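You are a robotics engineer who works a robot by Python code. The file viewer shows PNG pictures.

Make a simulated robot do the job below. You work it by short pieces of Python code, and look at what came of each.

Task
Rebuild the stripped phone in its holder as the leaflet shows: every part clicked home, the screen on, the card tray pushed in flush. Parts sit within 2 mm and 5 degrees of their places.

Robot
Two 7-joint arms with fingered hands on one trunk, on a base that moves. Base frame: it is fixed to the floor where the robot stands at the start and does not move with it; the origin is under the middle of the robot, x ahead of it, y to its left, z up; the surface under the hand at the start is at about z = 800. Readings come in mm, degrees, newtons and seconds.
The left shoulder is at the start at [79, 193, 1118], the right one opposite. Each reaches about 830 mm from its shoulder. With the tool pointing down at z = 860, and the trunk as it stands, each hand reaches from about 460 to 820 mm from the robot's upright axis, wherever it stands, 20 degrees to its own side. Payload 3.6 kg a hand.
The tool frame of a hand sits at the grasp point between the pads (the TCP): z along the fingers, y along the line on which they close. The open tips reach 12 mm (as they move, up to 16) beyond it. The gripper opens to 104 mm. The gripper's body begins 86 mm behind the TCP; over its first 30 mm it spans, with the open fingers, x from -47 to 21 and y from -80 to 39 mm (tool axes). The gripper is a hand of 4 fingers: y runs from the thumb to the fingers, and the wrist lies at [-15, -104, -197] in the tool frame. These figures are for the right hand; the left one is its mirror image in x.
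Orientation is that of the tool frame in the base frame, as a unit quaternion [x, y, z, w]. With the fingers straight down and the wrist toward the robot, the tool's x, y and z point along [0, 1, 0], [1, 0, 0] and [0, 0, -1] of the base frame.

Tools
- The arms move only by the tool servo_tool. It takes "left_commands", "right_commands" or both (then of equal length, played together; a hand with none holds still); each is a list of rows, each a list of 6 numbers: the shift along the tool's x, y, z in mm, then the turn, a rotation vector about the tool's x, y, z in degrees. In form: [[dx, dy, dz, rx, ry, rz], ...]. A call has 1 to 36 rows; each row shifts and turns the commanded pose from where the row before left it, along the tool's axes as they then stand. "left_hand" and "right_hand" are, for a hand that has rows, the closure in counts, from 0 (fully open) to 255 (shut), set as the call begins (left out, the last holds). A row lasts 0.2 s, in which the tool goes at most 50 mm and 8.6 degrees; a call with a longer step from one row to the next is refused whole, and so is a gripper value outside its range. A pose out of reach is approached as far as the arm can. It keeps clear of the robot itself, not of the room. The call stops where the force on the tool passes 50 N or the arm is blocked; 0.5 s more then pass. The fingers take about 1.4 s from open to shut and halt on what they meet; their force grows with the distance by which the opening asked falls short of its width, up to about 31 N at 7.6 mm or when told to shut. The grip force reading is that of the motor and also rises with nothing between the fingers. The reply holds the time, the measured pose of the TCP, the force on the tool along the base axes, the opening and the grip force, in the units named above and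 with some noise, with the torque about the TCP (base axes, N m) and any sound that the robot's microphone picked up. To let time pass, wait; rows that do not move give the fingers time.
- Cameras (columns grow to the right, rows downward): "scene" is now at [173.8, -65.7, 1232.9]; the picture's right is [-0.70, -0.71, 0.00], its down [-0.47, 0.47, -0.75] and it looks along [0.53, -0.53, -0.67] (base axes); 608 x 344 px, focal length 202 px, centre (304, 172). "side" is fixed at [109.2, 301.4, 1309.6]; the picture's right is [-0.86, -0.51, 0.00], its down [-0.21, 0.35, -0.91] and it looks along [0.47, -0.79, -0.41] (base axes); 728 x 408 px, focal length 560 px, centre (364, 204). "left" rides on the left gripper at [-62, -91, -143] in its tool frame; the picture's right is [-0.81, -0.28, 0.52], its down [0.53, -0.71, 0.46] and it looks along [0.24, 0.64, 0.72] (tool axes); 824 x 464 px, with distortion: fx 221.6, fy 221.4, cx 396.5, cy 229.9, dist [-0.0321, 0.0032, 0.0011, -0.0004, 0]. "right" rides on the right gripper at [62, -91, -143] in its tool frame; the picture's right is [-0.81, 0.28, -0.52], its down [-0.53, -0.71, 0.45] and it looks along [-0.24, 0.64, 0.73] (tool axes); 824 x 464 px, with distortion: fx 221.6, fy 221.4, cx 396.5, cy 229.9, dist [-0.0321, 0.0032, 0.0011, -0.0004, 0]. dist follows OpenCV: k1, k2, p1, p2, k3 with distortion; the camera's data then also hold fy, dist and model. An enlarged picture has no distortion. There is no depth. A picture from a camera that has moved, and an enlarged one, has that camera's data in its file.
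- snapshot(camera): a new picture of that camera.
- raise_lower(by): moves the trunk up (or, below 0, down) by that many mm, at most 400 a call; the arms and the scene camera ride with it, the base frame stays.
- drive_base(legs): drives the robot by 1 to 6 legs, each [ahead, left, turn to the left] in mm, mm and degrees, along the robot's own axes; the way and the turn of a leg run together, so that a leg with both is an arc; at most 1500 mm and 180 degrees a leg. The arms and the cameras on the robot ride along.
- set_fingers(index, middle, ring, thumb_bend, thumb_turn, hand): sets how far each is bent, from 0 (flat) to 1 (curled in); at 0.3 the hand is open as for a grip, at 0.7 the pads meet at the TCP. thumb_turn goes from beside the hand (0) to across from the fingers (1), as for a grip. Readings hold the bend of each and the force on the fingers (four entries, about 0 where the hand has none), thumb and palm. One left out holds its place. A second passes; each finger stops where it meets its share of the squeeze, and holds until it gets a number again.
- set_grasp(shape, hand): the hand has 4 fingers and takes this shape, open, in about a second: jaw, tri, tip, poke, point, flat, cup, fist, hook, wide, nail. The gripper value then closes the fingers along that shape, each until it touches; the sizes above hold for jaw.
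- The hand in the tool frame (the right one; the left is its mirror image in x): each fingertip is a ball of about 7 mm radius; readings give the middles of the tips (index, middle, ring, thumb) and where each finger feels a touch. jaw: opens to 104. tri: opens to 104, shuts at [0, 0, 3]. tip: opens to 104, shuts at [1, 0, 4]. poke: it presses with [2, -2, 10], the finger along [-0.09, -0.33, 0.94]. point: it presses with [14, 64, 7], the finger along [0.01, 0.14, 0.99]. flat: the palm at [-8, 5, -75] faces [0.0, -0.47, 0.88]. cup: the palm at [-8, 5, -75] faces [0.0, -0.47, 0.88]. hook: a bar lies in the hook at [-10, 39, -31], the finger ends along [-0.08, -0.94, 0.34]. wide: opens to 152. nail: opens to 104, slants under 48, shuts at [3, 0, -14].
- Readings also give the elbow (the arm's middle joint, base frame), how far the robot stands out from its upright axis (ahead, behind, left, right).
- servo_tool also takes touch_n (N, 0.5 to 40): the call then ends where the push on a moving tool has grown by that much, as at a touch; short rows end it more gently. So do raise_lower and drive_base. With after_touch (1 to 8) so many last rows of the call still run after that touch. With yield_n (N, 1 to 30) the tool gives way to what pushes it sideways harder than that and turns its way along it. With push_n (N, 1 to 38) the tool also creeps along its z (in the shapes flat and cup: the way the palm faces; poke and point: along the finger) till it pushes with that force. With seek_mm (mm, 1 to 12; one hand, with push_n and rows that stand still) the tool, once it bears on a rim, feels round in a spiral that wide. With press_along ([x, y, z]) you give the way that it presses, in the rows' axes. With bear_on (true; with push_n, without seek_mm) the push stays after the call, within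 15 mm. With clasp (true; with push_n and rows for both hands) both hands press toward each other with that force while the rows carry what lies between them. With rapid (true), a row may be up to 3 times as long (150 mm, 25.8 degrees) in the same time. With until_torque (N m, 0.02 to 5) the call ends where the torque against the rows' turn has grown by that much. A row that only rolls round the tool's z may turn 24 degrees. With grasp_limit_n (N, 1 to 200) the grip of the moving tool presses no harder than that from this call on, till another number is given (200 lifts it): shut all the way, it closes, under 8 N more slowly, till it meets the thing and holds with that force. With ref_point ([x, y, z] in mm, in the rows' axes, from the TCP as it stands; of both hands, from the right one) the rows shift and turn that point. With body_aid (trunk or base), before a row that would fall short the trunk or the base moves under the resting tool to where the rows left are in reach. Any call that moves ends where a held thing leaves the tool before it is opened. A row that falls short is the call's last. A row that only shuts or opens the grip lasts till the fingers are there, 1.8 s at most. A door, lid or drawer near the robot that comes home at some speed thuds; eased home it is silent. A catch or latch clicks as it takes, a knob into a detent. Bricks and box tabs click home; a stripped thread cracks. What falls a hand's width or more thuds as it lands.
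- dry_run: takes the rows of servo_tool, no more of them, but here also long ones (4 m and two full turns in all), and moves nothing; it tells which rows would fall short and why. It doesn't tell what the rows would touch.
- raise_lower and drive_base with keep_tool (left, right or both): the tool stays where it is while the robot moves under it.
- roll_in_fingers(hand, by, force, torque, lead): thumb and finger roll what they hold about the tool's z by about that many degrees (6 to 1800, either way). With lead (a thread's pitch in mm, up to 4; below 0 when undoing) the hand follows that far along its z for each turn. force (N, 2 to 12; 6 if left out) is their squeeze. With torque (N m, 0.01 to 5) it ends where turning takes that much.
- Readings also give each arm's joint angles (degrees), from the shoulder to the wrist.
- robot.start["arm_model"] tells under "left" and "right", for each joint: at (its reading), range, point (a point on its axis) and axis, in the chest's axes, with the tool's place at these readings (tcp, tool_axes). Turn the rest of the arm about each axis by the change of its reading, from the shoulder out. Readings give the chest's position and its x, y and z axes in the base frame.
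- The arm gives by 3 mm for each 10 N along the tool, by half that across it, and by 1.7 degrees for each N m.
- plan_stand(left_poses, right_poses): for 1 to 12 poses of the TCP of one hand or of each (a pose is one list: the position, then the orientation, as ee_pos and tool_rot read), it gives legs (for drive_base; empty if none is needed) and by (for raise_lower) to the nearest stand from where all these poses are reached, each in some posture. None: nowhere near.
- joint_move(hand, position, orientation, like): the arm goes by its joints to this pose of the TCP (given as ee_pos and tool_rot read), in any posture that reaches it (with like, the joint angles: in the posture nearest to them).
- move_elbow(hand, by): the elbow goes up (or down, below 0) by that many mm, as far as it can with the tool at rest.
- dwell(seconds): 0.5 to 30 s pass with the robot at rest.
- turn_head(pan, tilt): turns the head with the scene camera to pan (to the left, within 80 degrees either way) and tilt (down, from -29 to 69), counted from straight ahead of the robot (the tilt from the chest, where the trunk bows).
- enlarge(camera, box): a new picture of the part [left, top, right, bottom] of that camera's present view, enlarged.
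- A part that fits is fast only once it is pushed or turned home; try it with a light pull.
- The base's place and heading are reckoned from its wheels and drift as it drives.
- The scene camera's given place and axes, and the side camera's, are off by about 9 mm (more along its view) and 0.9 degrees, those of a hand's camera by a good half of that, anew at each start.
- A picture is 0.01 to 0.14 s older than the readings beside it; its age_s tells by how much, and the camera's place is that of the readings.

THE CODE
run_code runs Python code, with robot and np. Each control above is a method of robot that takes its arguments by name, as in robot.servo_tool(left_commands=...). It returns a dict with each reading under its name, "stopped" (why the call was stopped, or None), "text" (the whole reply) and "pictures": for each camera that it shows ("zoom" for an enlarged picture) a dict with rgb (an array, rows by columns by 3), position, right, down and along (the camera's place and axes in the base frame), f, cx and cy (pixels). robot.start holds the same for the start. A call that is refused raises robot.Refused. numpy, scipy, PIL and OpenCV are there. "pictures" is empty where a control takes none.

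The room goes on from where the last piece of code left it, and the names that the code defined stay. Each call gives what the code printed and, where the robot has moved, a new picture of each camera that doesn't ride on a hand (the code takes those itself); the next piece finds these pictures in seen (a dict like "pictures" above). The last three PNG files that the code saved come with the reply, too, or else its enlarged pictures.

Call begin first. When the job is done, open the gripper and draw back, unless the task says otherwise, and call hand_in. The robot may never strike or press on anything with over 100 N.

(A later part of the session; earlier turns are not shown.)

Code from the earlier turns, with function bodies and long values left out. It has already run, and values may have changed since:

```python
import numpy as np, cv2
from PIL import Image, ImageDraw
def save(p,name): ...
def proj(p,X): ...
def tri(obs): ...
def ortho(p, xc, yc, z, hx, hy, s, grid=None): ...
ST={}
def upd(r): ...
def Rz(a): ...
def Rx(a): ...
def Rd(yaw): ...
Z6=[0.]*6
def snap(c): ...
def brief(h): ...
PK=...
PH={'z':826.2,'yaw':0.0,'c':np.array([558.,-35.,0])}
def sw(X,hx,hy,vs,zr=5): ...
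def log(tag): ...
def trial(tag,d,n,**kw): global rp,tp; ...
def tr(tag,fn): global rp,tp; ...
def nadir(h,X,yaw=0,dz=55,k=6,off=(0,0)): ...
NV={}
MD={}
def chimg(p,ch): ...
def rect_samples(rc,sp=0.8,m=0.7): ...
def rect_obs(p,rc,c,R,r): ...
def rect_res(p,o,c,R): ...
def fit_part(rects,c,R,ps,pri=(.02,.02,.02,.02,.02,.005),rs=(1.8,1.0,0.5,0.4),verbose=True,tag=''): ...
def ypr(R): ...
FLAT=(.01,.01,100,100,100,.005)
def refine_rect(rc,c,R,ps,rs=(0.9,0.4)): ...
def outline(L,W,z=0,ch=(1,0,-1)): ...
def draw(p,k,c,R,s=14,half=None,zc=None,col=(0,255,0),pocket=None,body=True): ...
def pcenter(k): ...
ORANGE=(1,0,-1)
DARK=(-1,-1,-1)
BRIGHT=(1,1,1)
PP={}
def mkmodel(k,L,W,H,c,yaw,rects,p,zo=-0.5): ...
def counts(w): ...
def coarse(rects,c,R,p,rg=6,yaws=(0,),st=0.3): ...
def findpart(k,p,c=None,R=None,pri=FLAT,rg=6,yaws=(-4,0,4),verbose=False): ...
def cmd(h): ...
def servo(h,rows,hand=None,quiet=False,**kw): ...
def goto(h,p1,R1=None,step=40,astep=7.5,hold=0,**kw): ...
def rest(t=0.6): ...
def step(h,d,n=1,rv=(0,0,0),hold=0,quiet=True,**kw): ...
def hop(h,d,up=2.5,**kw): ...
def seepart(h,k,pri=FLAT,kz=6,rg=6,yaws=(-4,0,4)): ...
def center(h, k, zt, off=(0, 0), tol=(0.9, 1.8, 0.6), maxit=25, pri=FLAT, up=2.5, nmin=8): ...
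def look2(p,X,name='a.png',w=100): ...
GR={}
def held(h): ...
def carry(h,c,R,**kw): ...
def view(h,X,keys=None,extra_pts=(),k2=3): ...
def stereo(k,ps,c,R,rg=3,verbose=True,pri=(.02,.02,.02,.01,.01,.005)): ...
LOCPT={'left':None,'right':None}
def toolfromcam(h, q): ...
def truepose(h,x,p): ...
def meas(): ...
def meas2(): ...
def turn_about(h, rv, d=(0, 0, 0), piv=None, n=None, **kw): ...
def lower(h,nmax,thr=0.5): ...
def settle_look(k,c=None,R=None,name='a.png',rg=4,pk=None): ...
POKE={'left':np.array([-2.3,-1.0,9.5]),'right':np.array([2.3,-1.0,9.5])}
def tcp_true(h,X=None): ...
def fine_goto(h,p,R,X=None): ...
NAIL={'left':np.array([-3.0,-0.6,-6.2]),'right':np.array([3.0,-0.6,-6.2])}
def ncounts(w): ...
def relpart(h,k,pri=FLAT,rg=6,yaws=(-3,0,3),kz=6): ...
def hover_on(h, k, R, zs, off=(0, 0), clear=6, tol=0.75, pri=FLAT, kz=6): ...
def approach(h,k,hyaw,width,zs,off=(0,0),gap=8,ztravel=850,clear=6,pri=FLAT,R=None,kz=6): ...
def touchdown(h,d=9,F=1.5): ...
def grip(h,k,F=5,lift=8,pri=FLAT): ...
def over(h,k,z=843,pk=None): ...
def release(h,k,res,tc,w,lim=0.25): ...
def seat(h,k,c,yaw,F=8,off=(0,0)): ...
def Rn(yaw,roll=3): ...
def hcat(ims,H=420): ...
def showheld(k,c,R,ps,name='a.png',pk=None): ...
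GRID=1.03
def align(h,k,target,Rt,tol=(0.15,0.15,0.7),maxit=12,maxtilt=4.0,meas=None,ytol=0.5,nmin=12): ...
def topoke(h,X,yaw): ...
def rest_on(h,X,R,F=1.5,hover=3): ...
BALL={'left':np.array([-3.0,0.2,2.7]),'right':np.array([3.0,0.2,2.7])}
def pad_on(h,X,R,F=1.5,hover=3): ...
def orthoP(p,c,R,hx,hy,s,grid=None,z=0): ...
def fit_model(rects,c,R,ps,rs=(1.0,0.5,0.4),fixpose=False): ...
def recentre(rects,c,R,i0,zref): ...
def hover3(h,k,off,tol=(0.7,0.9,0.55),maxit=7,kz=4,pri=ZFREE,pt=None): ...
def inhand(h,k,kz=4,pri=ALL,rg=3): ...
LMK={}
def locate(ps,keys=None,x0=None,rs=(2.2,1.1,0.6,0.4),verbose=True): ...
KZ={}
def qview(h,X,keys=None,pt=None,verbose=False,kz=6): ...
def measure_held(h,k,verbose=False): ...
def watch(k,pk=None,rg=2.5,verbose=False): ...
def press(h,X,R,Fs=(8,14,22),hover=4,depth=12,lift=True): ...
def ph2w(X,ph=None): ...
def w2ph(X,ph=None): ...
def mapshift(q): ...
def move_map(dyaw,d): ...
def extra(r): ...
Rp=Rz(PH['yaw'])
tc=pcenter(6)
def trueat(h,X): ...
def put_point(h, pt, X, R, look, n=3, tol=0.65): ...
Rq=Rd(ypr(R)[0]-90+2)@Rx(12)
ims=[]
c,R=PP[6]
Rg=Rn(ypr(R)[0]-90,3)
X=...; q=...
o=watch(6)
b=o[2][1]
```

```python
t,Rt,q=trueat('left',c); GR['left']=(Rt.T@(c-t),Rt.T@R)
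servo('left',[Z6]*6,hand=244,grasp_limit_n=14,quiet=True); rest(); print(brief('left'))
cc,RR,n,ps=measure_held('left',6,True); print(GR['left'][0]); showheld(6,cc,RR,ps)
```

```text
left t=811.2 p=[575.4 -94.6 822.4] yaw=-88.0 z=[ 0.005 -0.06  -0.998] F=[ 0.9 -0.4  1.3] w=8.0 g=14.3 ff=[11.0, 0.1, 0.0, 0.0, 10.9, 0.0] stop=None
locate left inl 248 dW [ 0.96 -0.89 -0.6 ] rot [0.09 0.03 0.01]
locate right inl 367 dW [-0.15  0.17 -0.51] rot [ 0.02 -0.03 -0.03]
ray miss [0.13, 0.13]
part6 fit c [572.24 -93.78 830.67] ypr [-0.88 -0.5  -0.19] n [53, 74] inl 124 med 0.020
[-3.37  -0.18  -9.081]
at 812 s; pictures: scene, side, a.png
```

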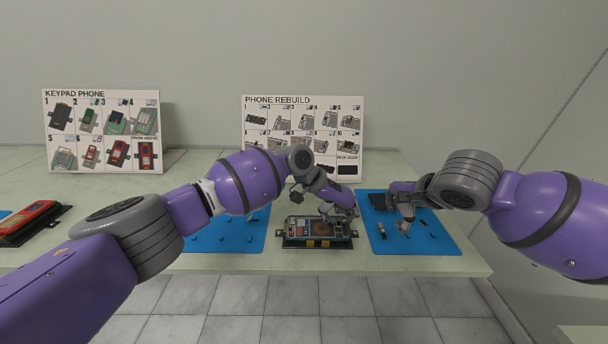

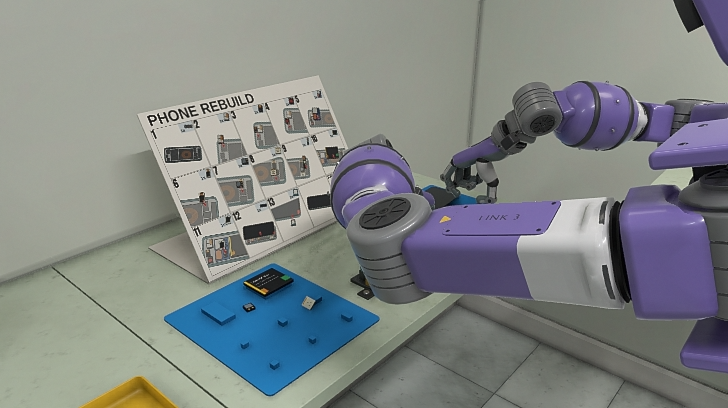

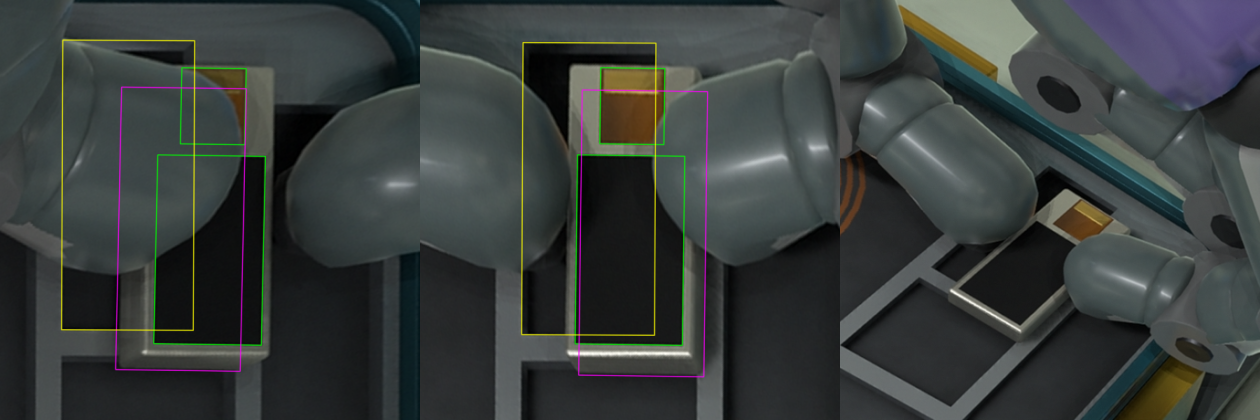

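```python
servo('left',[Z6]*3,grasp_limit_n=200,quiet=True); rest(); print(brief('left'))
step('left',[0,0,3*GRID],3); step('left',[4*GRID,5*GRID,0],4)
res=align('left',6,[tc[0],tc[1],831.2],Rp,maxit=12,maxtilt=2.5,ytol=0.45,maxturn=6)
if res:
    showheld(6,*res)
    out=release('left',6,res,tc,7)
```

```text
left t=813.1 p=[575.3 -94.4 822. ] yaw=-88.1 z=[ 0.004 -0.058 -0.998] F=[-0.6  1.1  2.1] w=7.6 g=14.2 ff=[12.9, 0.0, 0.0, 0.0, 12.7, 0.0] stop=None
 0:n38 e[ 0.21  1.2  -0.28] r[ 6.6  1.7 -1.9] ff10.1,10.2 gz-9.0
 1:n125 e[ 0.04 -1.69  0.38] r[-3.5 -2.4 -5.8] ff10.6,10.4 gz-8.6
TURNED too far
NOT released [-0.038  1.686]
at 817 s; pictures: scene, side, a.png
```

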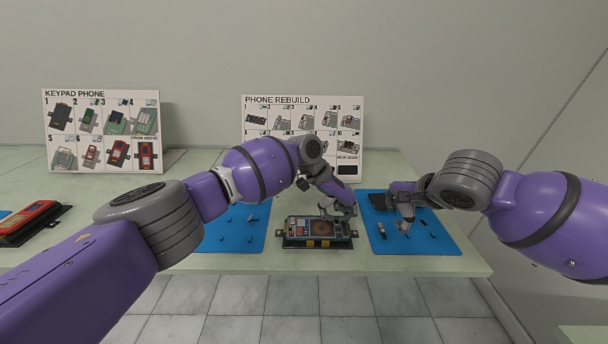

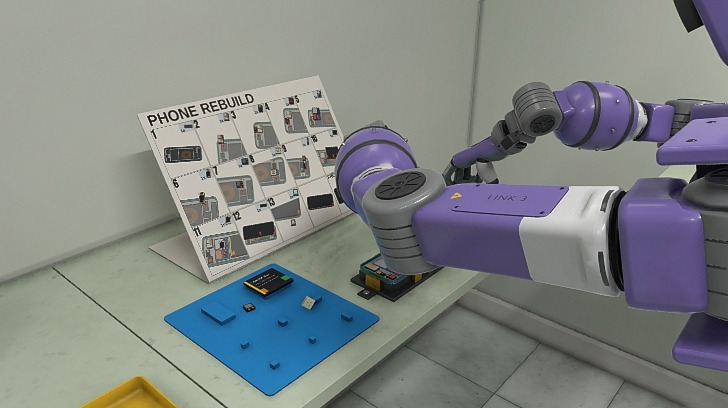

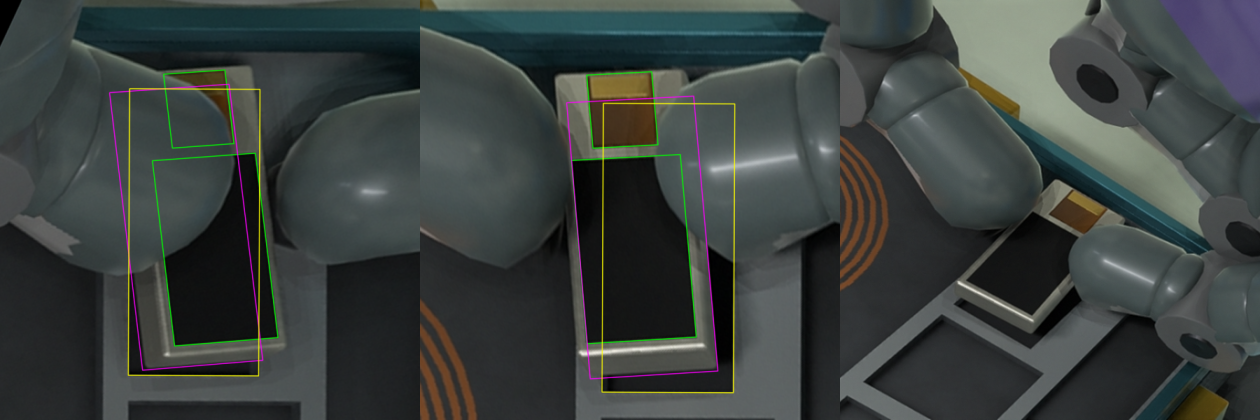

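```python
def stereo(k,ps,c,R,rg=3,verbose=True,pri=(.02,.02,.02,.01,.01,.005)):
    best=None
    for dy in(0,-4,4,-8,8):
        R1=Rz(dy)@R
        cs=[coarse(MD[k]['rects'],c,R1,p,rg)[0] for p in ps]
        X,err=tri([(p,proj(p,x)) for p,x in zip(ps,cs)])
        try: o=fit_part(MD[k]['rects'],X,R1,ps,pri=pri,rs=(1.0,0.6,0.4,0.4),verbose=False)
        except Exception: continue
        if best is None or o[2]>best[2]: best=o
        if best[2]>=NEXP.get(k,1e9)*0.85: break
    if verbose: print(f'part{k} c',np.round(best[0],2),'ypr',np.round(ypr(best[1]),2),'inl',best[2])
    return best
NEXP={6:125}
res=align('left',6,[tc[0],tc[1],831.6],Rp,maxit=2,maxtilt=1.0,tol=(.6,.6,.7),maxturn=10,nmin=90)
if res: res=align('left',6,[tc[0],tc[1],831.2],Rp,maxit=12,maxtilt=2.5,ytol=0.45,maxturn=6,nmin=90)
if res:
    showheld(6,*res)
    out=release('left',6,res,tc,7)
```

```text
0:n125 e[ 0.04 -1.71  0.81] r[-3.5 -2.4 -5.8] ff10.7,10.2 gz-8.6
 1:n118 e[-1.34  0.14 -0.23] r[-0.9  0.7  7.6] ff10.6,10.6 gz-8.7
not aligned
 0:n121 e[-1.6   0.04 -0.53] r[-1.4  1.3 10.7] ff9.6,9.6 gz-8.5
 1:n119 e[0.52 0.16 0.21] r[-1.6 -0.   0.4] ff9.4,9.3 gz-8.4
TURNED too far
NOT released [-0.522 -0.16 ]
at 821 s; pictures: scene, side, a.png
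```

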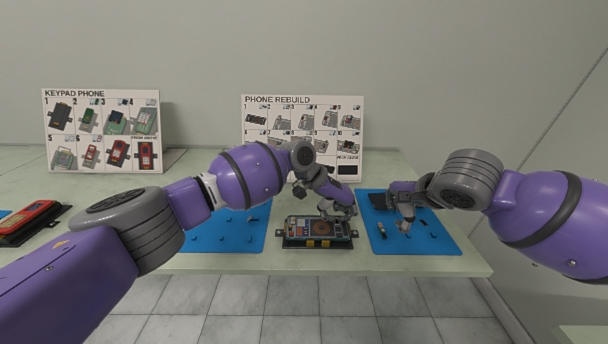

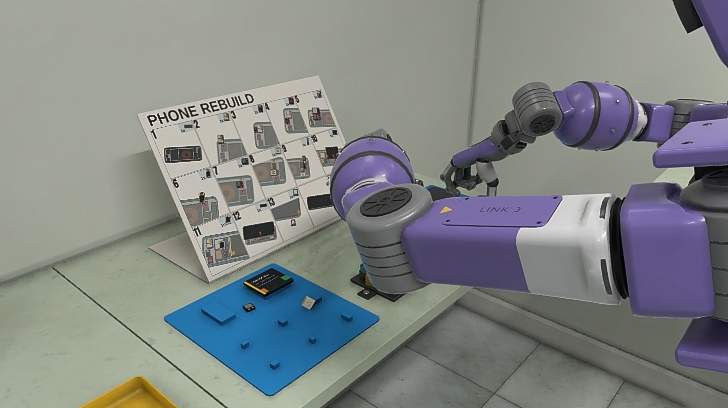

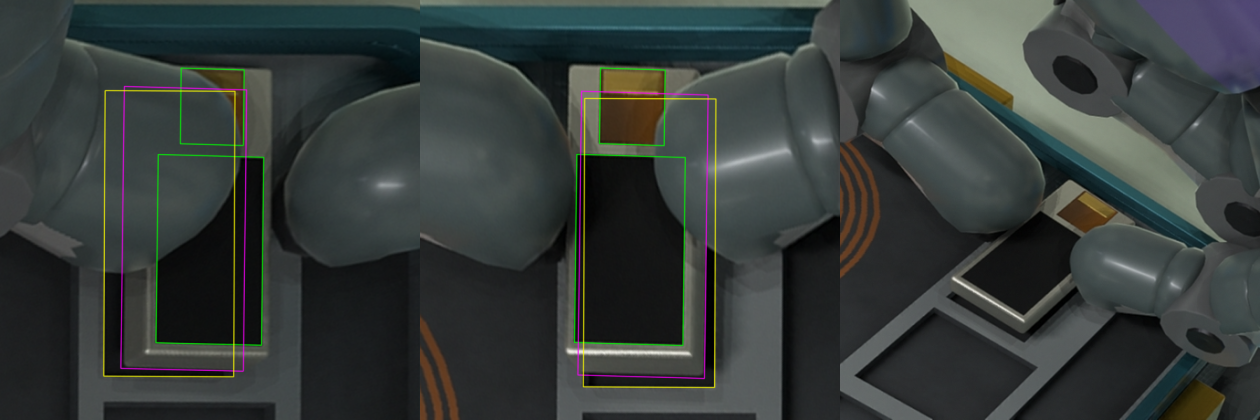

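```python
res=align('left',6,[tc[0],tc[1],831.1],Rp,maxit=12,maxtilt=2.5,ytol=0.5,maxturn=14,nmin=90,tol=(0.17,0.17,0.7))
if res:
    showheld(6,*res)
    out=release('left',6,res,tc,7)
```

```text
0:n124 e[0.21 0.36 0.17] r[-2.8  0.5 -4. ] ff8.7,8.6 gz-8.4
 1:n121 e[-0.12 -0.1  -0.13] r[ 0.1  1.5 -0.1] ff8.6,8.6 gz-8.4
ok
left t=824.5 p=[579.5 -89.8 824.7] yaw=-89.5 z=[-0.004 -0.063 -0.998] F=[-0.3 -0.2 -0.5] w=14.2 g=0.0 ff=[0.0, 0.1, 0.1, 0.0, 0.0, 0.0] stop=None
part6 c [576.12 -88.75 829.08] ypr [-0.74 -0.53 -0.1 ] inl 147
bottom centre - pocket [-0.26 -0.04 -1.68] ypr [-0.5 -0.5 -0.1]
at 825 s; pictures: scene, side, a.png
```

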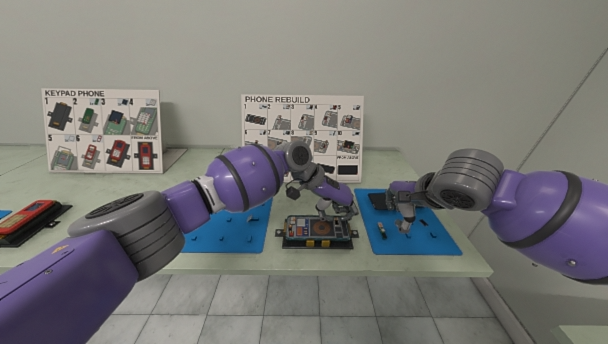

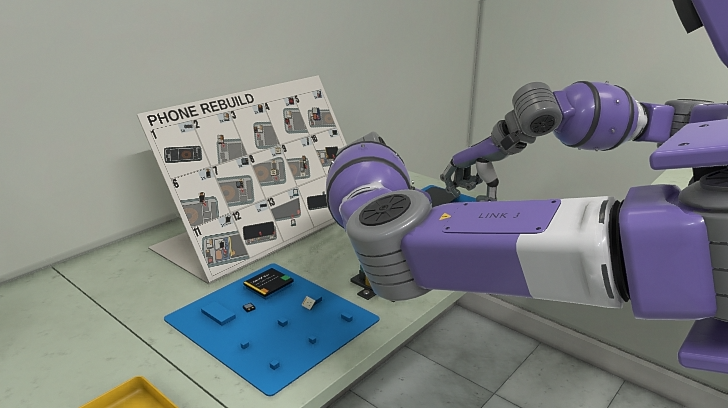

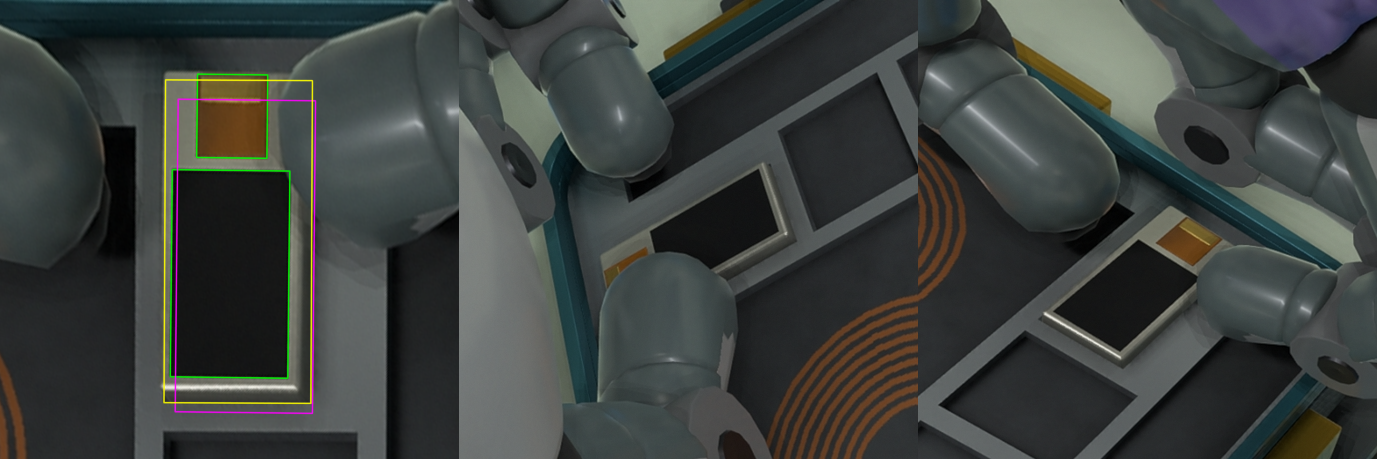

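```python
PP[6]=out[:2]; FREE=[10,7,8,9]
c2=out[0]; topoke('left',c2,-90)
press('left',c2,Rd(-90)@Rx(-10))
goto('left',[585,-70,865],Rd(-90),quiet=True)
o=watch(6); LMK[6]=PP[6]; showheld(6,*o)
step('left',[0,0,15],1); upd(robot.set_grasp(shape='nail',hand='left')); servo('left',[Z6]*2,hand=200,quiet=True)
goto('left',[600,100,885],Rd(-45),quiet=True)
NV[7]=nadir('left',[668,216,807.7],yaw=-45,dz=55,off=(-5,0))
NV[8]=nadir('left',[603,151,810],yaw=0,dz=60,off=(-5,120))
save(np.hstack([ortho(NV[7],668,216,807.7,14,14,16,2),orthoP(NV[8],np.array([603,151,811.]),Rx(-36),14,14,16,2)]),'b.png')
```

```text
left t=836.7 p=[578.2 -87.3 839.7] yaw=-90.5 z=[ 0.001 -0.17  -0.985] F=[-0.6  0.3  2.8] w=0.1 g=0.0 ff=[1.7, 0.0, 0.0, 0.0, 0.0, 0.0] stop=stopped in row 19 (left hand): the force on the tool changed by as much as  heard: snap | 
SNAP
  n 173 off [-0.03  0.07 -1.64] ypr [-0.4 -0.5 -0.2] ff 0.0 0.0
left t=846.7 p=[740.  182.  865.3] yaw=-45.1 z=[ 0.004  0.002 -1.   ] F=[-1.1 -0.2  0.5] w=23.3 g=0.1 ff=[0.0, 0.1, 0.1, 0.1, 0.1, 0.0] stop=None left hand out of reach, approached as far as the arm can: row 5 (row 5: the arm is stretched; short by 35.0 mm and 0.0 degrees)
at 850 s; pictures: scene, side, a.png, b.png
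```

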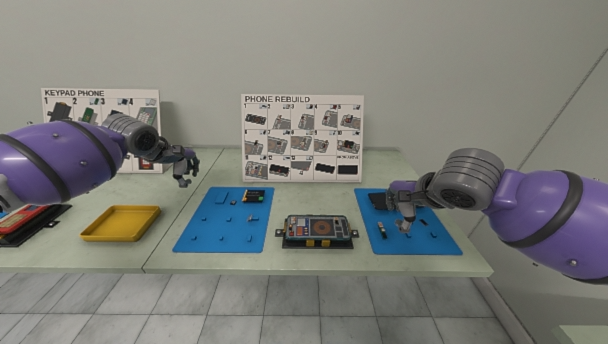

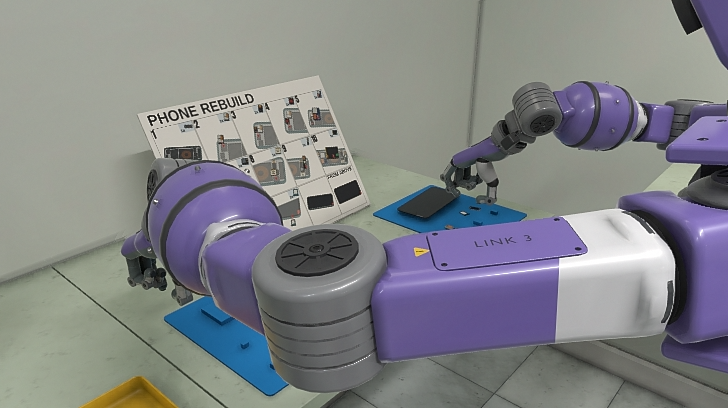

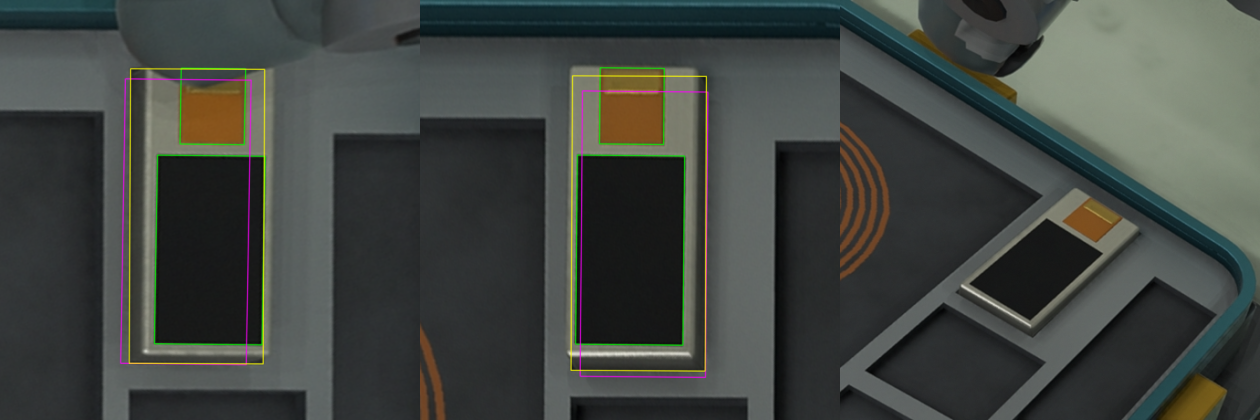

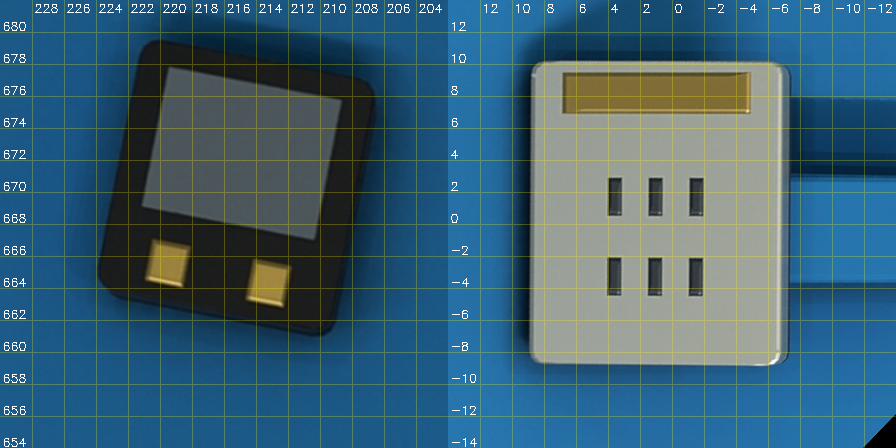

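```python
o7=outline(15,16,-0.5); o7['e']=(0,1,3)
c,R,_=fit_part([o7],[670.3,215.3,807.7],Rz(-100.5),[NV[7]],pri=FLAT,rs=(1.0,0.6,0.4))
rs=[refine_rect(rc,c,R,[NV[7]]) for rc in[{'r':[-5.5,5.5,-2.2,6.6],'ch':BRIGHT},{'r':[2,4.4,-6.6,-4],'ch':ORANGE},{'r':[-4.4,-2,-6.6,-4],'ch':ORANGE}]]
print([r['r'] for r in rs], refine_rect(outline(15,16,-0.5),c,R,[NV[7]],rs=(0.5,0.4))['r'])
MD[7]={'L':15,'W':16,'H':4.5,'rects':rs}; PP[7]=(c-[2,0,0],R)
hy=ypr(R)[0]+90
res=approach('left',7,hy,16,803,R=Rn(hy,1),ztravel=865)
touchdown('left')
c2,R2,n,tp,tR,p=relpart('left',7); print(tR.T@(c2-tp)); look2(p,c2,w=150)
```

```text
fit c [670.56 215.21 807.7 ] ypr [-101.04    0.     -0.  ] n [58] inl 39 med 0.065
[[-5.55, 5.46, -2.57, 6.34], [2.01, 4.3, -7.06, -4.51], [-4.42, -2.09, -7.07, -4.5]] [-7.57, 7.66, -8.45, 8.0]
 0:n45 e[-0.1 -0.5 -7.4] dyaw -90.0; 1:n40 e[-0.7  0.9 -2.1] dyaw -89.8; 2:n47 e[ 0.7 -0.1 -0.5] dyaw -90.2; ok
left t=858.8 p=[669.6 218.8 796.2] yaw=-10.8 z=[ 0.011 -0.    -1.   ] F=[-0.8 -0.2  1.8] w=18.4 g=0.0 ff=[0.7, 0.0, 0.1, 0.0, 0.7, 0.0] stop=stopped in row 18 (left hand): the force on the tool changed by as much as  
  down left t=859.3 p=[669.5 218.9 796.1] yaw=-11.1 z=[ 0.013  0.001 -1.   ] F=[0.3 0.3 2. ] w=18.6 g=0.0 ff=[0.4, 0.1, 0.0, 0.0, 1.1, 0.1] stop=None
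[ -3.195   0.112 -10.999]
at 860 s; pictures: scene, side, a.png
```

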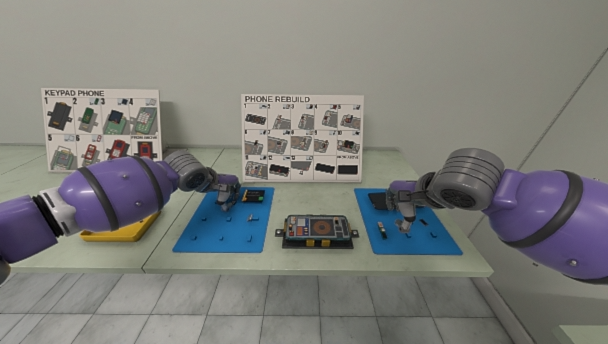

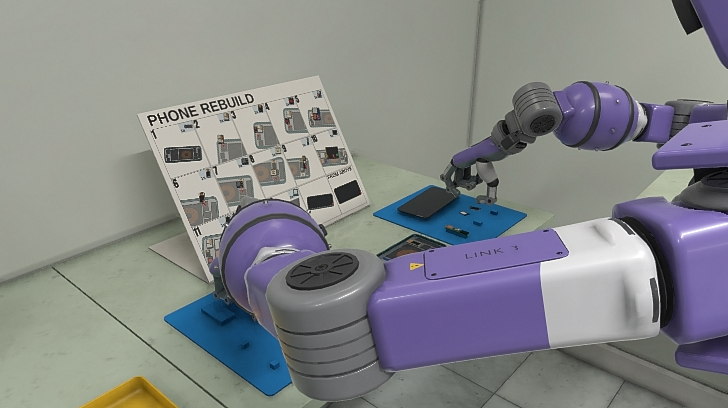

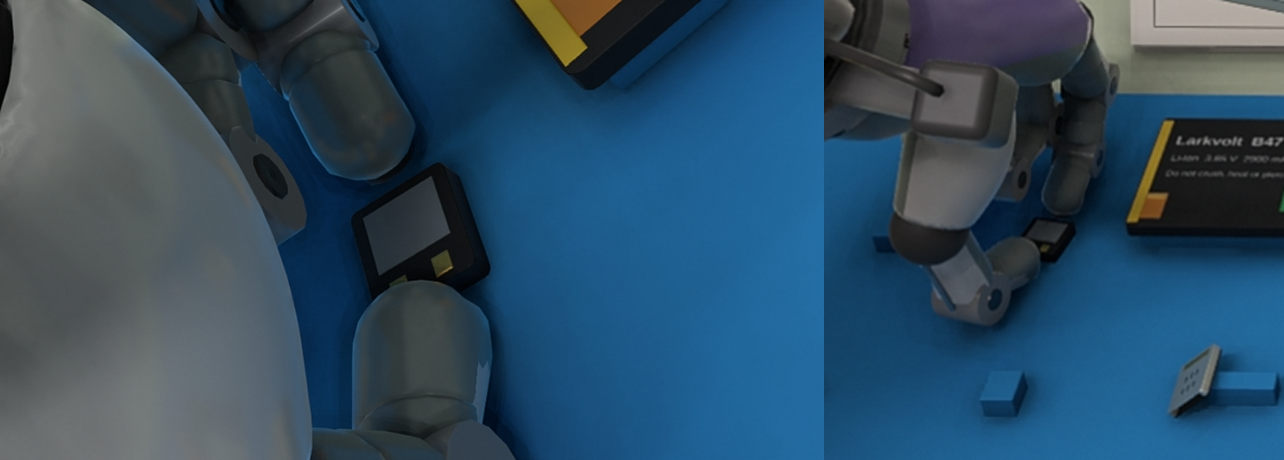

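```python
p=grip('left',7,F=4.5); assert ST['left_finger forces'][0]>2
goto('right',[560,-280,920],Rd(0),quiet=True)
step('left',[0,0,55],3)
def setdown(h,k,X,hyaw,roll=1,zs=801):
    R=Rn(hyaw,roll)
    goto(h,[X[0],X[1],865],R,quiet=True,step=30,astep=6)
    goto(h,[X[0],X[1],zs+1],R,step=15,quiet=True)
    touchdown(h,13)
    servo(h,[Z6]*4,hand=ncounts(ST[h+'_width']+8),quiet=True)
    c,R=held(h); PP[k]=(np.array([c[0],c[1],zs+MD[k]['H']]),Rz(ypr(R)[0]))
    step(h,[0,0,18],3)
    c2,R2,n,tp,tR,p=relpart(h,k,yaws=(-8,-4,0,4,8)); print('set down',n,c2,ypr(R2)); PP[k]=(c2,R2)
setdown('left',7,[665,35],45)
step('left',[0,0,45],2)
c,R=PP[7]; NV[7]=nadir('left',c,yaw=25,dz=55)
c,R,n=findpart(7,NV[7],verbose=True)
o=refine_rect(outline(15,16,-0.5,ch=DARK),c,R,[NV[7]],rs=(0.7,0.4)); print(o['r'])
save(draw(NV[7],7,c,R,s=16),'a.png')
```

```text
before 54 [ -3.21   0.03 -10.93]
  shut left t=862.3 p=[669.6 218.8 796.5] yaw=-11.1 z=[ 0.013  0.001 -1.   ] F=[ 0.2 -0.7  2.6] w=11.0 g=4.7 ff=[5.4, 0.0, 0.1, 0.1, 4.2, 0.0] stop=None
  lifted left t=863.9 p=[669.4 218.3 802.9] yaw=-11.1 z=[ 0.013  0.001 -1.   ] F=[-0.5 -0.3  0.9] w=10.2 g=3.7 ff=[3.2, 0.1, 0.1, 0.1, 3.4, 0.0] stop=None
  in hand 20 [ -4.18  -1.4  -10.95] [-0.7  0.   0. ]
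left t=873.2 p=[666.3  34.1 795.1] yaw=44.8 z=[ 0.013  0.007 -1.   ] F=[ 0.6  0.5 -0.1] w=10.3 g=4.9 ff=[4.1, 0.0, 0.1, 0.1, 5.0, 0.0] stop=stopped in row 15 (left hand): the force on the tool changed by as much as  
  down left t=873.7 p=[666.4  34.  795.1] yaw=44.8 z=[ 0.014  0.006 -1.   ] F=[0.1 0.1 0.3] w=10.3 g=4.6 ff=[3.9, 0.0, 0.0, 0.0, 5.0, 0.0] stop=None
set down 52 [669.412  29.87  805.5  ] [-44.756  -0.     -0.   ]
part7 fit c [668.8   31.21 805.5 ] ypr [-44.82  -0.    -0.  ] n [68] inl 68 med 0.045
[-7.46, 7.44, -8.02, 7.89]
at 879 s; pictures: scene, side, a.png
```

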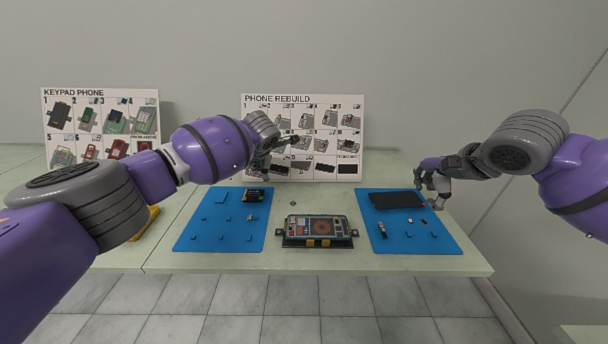

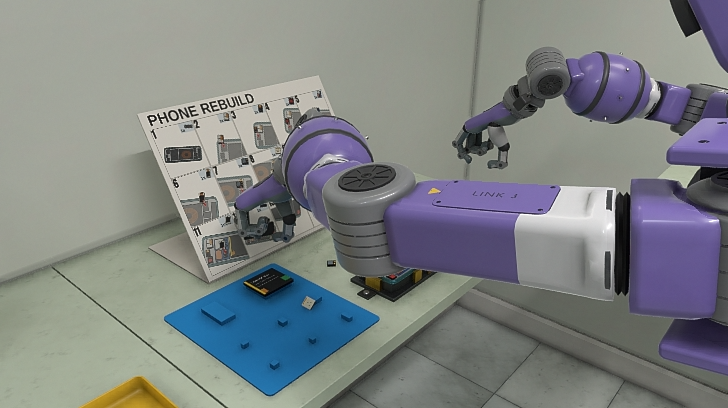

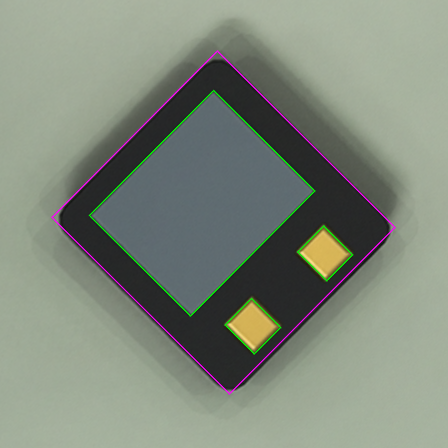

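```python
import glob
print(MD[7]); print(MD[6]); print(PK, PH, NEXP, KZ, LOCPT, FREE, NAIL, POKE, BALL)
print(brief('left')); print(brief('right'))
```

```text
{'L': 15, 'W': 16, 'H': 4.5, 'rects': [{'r': [-5.55, 5.46, -2.57, 6.34], 'ch': (1, 1, 1)}, {'r': [2.01, 4.3, -7.06, -4.51], 'ch': (1, 0, -1)}, {'r': [-4.42, -2.09, -7.07, -4.5], 'ch': (1, 0, -1)}]}
{'L': 26.7, 'W': 11.8, 'H': 3.8, 'rects': [{'r': [-12.35, 4.99, -4.99, 4.91], 'ch': (-1, -1, -1)}, {'r': [6.03, 13, -3.05, 2.86], 'ch': (1, 0, -1), 'e': (0, 2, 3)}]}
{2: [565.7681885828417, 589.256118086959, 19.93291984972787, 34.428256386208204], 3: [545.8008158280152, 562.2911425699818, 27.92716371912344, 37.42780600990862], 4: [527.8272134102815, 543.3231958575151, 22.937123524343104, 34.429578998006036], 5: [528.8217184312972, 587.2548519449095, -15.013200147767996, 17.45217369497836], 10: [529.8216809988446, 586.249625295447, -79.91411034134512, -17.49947746770748], 6: [562.7688681068327, 590.2413049937912, -94.88961894600811, -82.3901176537047], 7: [544.7977057889963, 560.2930945641534, -98.88307375649947, -82.38939618127684], 8: [522.5, 541.8279420661437, -98.8815548319468, -82.39007887783063], 9: [531.8171159892632, 584.2471400984614, -112.86505961131216, -101.35678378242517]} {'z': 826.9634188680845, 'yaw': np.float64(-0.27488845655243993), 'c': array([558., -35.,   0.]), 't': array([0.166, 0.005, 0.   ])} {6: 125} {5: 4} {'left': [545, -55, 827], 'right': [555, -70, 827]} [10, 7, 8, 9] {'left': array([-3. , -0.6, -6.2]), 'right': array([ 3. , -0.6, -6.2])} {'left': array([-2.8,  1.2,  9.5]), 'right': array([ 2.2, -0.8,  9.3])} {'left': array([-3. ,  0.2,  2.7]), 'right': array([3. , 0.2, 2.7])}
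left t=879.1 p=[726.3 125.9 860.6] yaw=25.3 z=[-0.001  0.003 -1.   ] F=[-0.2  0.5  0.3] w=18.7 g=0.2 ff=[0.0, 0.0, 0.1, 0.0, 0.0, 0.0] stop=None
right t=879.1 p=[ 561.5 -280.7  921.9] yaw=0.1 z=[ 0.002 -0.001 -1.   ] F=[ 0.3 -0.9  0.8] w=35.1 g=0.2 ff=[0.0, 0.0, 0.0, 0.0, 0.1, 0.0] stop=None
at 879 s; pictures: none, as the robot has not moved
```

```python
import os
print(os.getcwd()); print([(f,Image.open(f).size) for f in sorted(glob.glob('*.png'),key=os.path.getmtime)])
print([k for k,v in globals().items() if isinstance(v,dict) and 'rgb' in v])
print(PP[7][0],ypr(PP[7][1]))
a=snap('scene'); save(a,'a.png'); b=snap('side'); save(b,'b.png')
```

```text
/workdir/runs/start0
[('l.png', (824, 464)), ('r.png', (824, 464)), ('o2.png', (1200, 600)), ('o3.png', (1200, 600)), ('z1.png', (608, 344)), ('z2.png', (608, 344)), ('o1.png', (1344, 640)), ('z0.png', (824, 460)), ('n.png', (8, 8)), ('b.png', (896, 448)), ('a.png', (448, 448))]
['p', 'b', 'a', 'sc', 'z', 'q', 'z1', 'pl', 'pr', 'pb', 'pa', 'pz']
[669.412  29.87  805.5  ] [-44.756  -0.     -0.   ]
at 879 s; pictures: a.png, b.png
```

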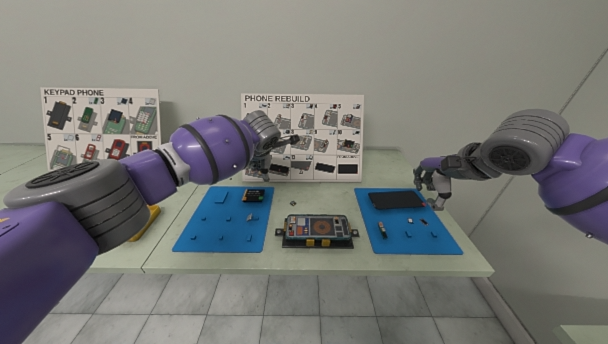

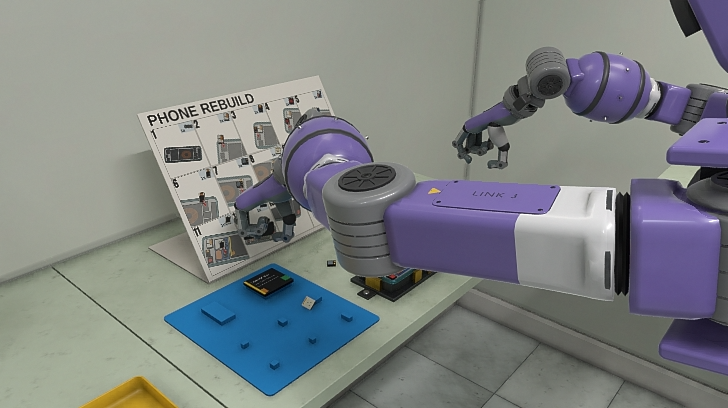

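```python
yaw=ypr(PP[7][1])[0]
goto('left',[690,80,860],Rd(-10),quiet=True)
res=approach('left',7,yaw,15,801,R=Rn(yaw,1),ztravel=840)
print(brief('left'))
look2(res[2],res[0])
```

```text
0:n46 e[-3.1  0.4 -7.5] dyaw -0.1; 1:n49 e[ 2.6 -0.6 -1.2] dyaw -0.4; 2:n46 e[-0.8  1.  -0.6] dyaw -0.4; 3:n45 e[-0.4  0.8  1.4] dyaw -0.4; 4:n51 e[-0.1 -1.2  0.1] dyaw -0.4; 5:n48 e[ 0.5  0.  -0.6] dyaw -0.4; ok
left t=889.2 p=[671.3  32.3 801.2] yaw=-44.5 z=[ 0.015 -0.01  -1.   ] F=[ 0.5  0.7 -0.6] w=18.4 g=0.1 ff=[0.0, 0.1, 0.0, 0.0, 0.0, 0.0] stop=None
at 889 s; pictures: scene, side, a.png
```

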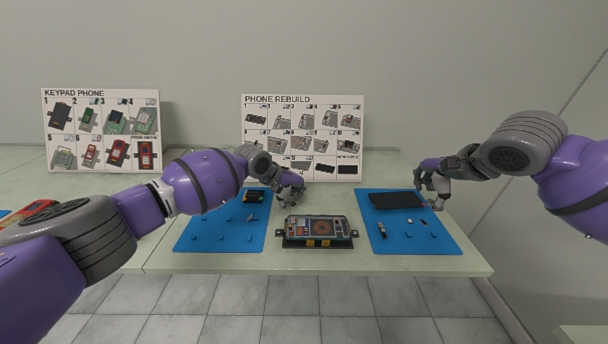

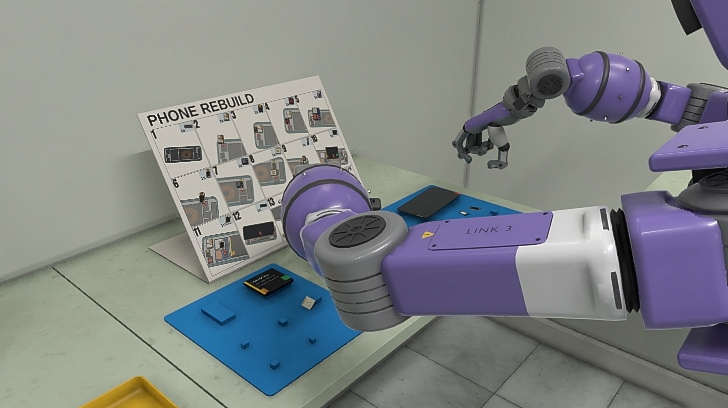

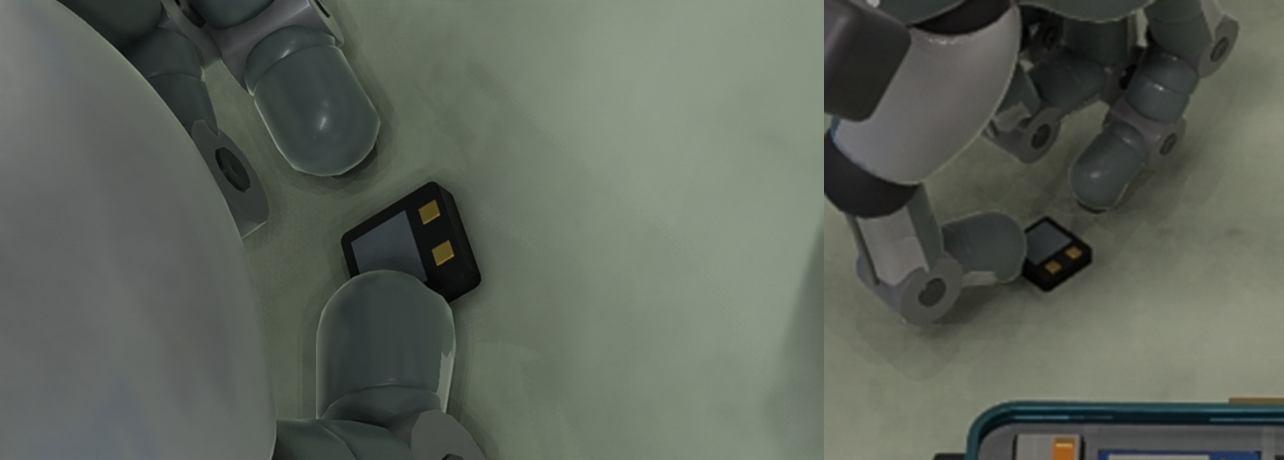

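```python
touchdown('left',9)
step('left',[0,0,1.2],1); rest(0.5); print(brief('left'))
p=grip('left',7,F=4.5)
```

```text
left t=893.1 p=[671.4  29.9 793.9] yaw=-44.5 z=[ 0.015 -0.01  -1.   ] F=[ 0.5 -0.5  0.6] w=18.4 g=0.0 ff=[0.0, 0.0, 0.0, 0.1, 0.4, 0.1] stop=stopped in row 17 (left hand): the force on the tool changed by as much as  
  down left t=893.6 p=[671.4  29.8 793.8] yaw=-44.5 z=[ 0.015 -0.01  -1.   ] F=[ 0.5 -0.1  0.5] w=18.2 g=0.0 ff=[0.3, 0.1, 0.0, 0.1, 0.0, 0.0] stop=None
left t=894.6 p=[671.6  29.9 795. ] yaw=-44.5 z=[ 0.015 -0.01  -1.   ] F=[ 0.6 -0.1 -0.4] w=17.2 g=0.1 ff=[0.1, 0.0, 0.1, 0.1, 0.0, 0.1] stop=None
  before 52 [ -1.76  -2.09 -11.5 ]
  shut left t=897.5 p=[671.6  29.9 795.1] yaw=-44.5 z=[ 0.015 -0.01  -1.   ] F=[0.2 0.1 0.7] w=10.7 g=4.2 ff=[4.3, 0.0, 0.0, 0.0, 4.3, 0.0] stop=None
  lifted left t=899.2 p=[672.   32.3 802.5] yaw=-44.5 z=[ 0.015 -0.01  -1.   ] F=[ 0.2 -0.4  0.9] w=10.7 g=4.3 ff=[4.0, 0.1, 0.1, 0.1, 4.1, 0.0] stop=None
  in hand 43 [ -2.52  -1.43 -11.49] [ 0.1 -0.   0. ]
at 899 s; pictures: scene, side, a.png
```

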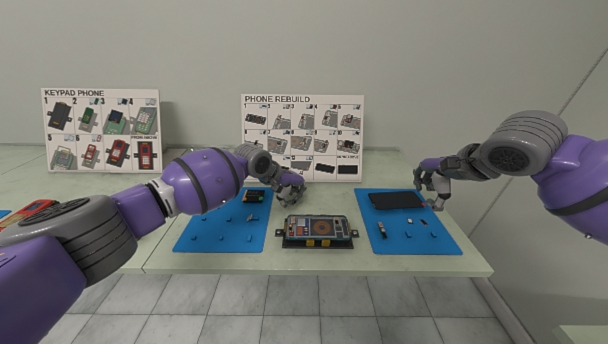

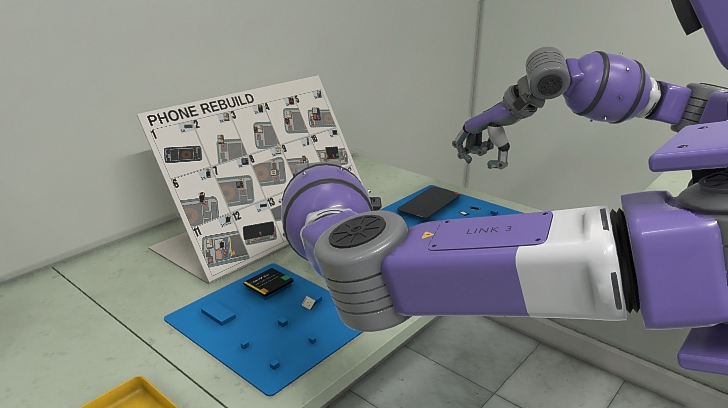

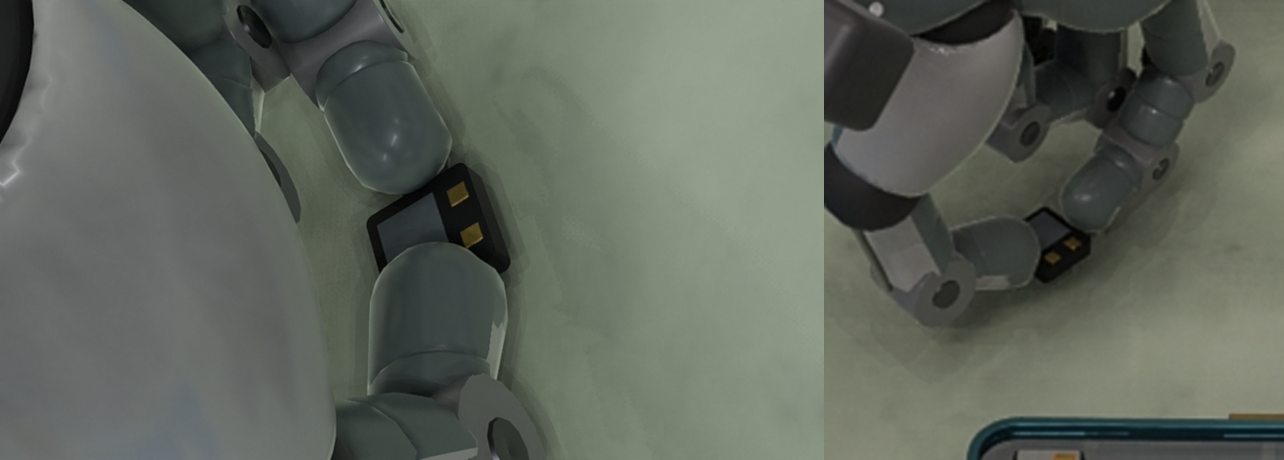

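```python
tc=over('left',7,z=845)
goto('right',[600,-240,905],Rd(30),quiet=True); goto('right',[655,-200,900],Rd(60),quiet=True); goto('right',[655,-200,865],Rd(60),quiet=True)
LOCPT['left']=[560,-70,827]; LOCPT['right']=[555,-70,827]
c,R,n,ps=measure_held('left',7,verbose=True); print(n,c,ypr(R),tc,GR['left'][0]); print([mapshift(q) for q in ps])
showheld(7,c,R,ps)
```

```text
locate left inl 418 dW [ 0.75  1.05 -0.18] rot [-0.05  0.04  0.  ]
locate right inl 403 dW [0.14 0.09 0.08] rot [-0.04 -0.02  0.01]
part7 c [554.07 -88.98 843.26] ypr [ 0.53 -0.58  4.33] inl 110
110 [554.074 -88.981 843.261] [ 0.529 -0.576  4.327] [552.444 -90.604 826.963] [ -2.194  -0.761 -10.168]
[array([ 0.005, -0.915, -1.069,  0.065]), array([-0.019, -0.155, -0.198, -0.208])]
at 907 s; pictures: scene, side, a.png
```

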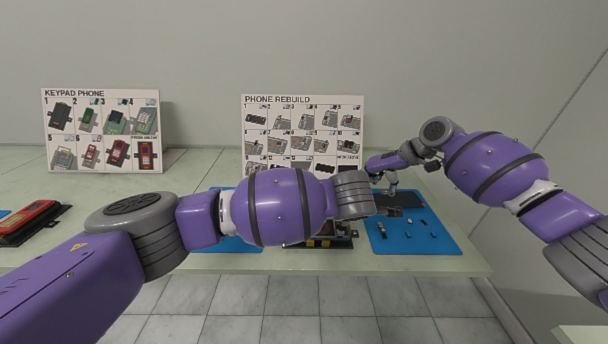

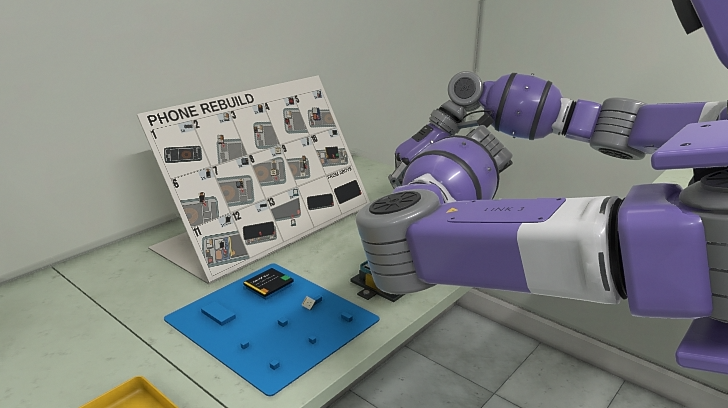

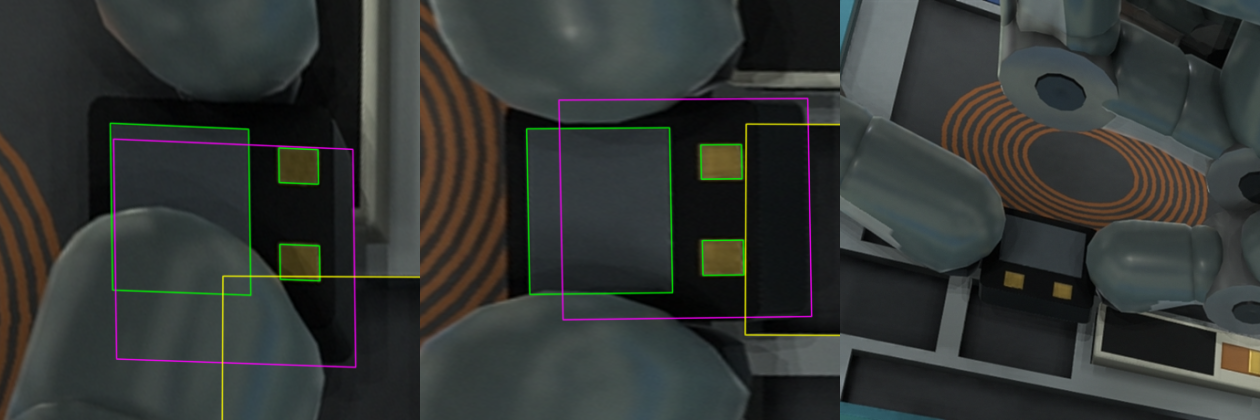

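```python
NEXP[7]=110; Rp=Rz(PH['yaw'])
res=align('left',7,[tc[0],tc[1],836],Rp,tol=(0.4,0.4,0.7),maxtilt=2.0,ytol=0.7,maxit=6)
if res: res=align('left',7,[tc[0],tc[1],832.0],Rp,tol=(0.15,0.15,0.6),maxtilt=2.5,maxit=12)
if res: showheld(7,*res)
print(brief('left'))
```

```text
0:n110 e[-1.63 -2.12 -5.05] r[-5.  -0.3  1.8] ff4.5,4.4 gz-10.2
 1:n109 e[ 0.25  0.65 -0.2 ] r[-1.6  0.5  0.3] ff4.5,4.5 gz-10.1
locate right inl 245 dW [-5.47 -0.36 -1.04] rot [ 0.01 -1.46 -0.26]
 2:n99 e[ 0.42 -0.18 -0.26] r[-1.4  1.3  0.4] ff3.9,3.8 gz-10.2
 3:n110 e[-0.06  0.17 -0.05] r[-1.2  1.3 -2.3] ff3.6,3.6 gz-9.8
 4:n110 e[ 0.14  0.16 -0.15] r[-1.3  1.2  0.2] ff3.6,3.7 gz-9.8
ok
 0:n110 e[ 0.1   0.09 -4.08] r[-1.3  1.2  0.2] ff3.5,3.5 gz-9.8
 1:n110 e[ 0.06  0.18 -0.35] r[-1.4  1.2  0.1] ff3.7,3.6 gz-9.8
 2:n109 e[ 0.09  0.11 -0.34] r[-1.9  1.3  0.1] ff3.6,3.6 gz-9.8
ok
left t=914.0 p=[552.7 -90.5 824.9] yaw=-0.5 z=[-0.011 -0.063 -0.998] F=[-0.1  0.8 -0.6] w=9.7 g=4.5 ff=[3.6, 0.1, 0.1, 0.0, 3.6, 0.0] stop=None
at 914 s; pictures: scene, side, a.png
```

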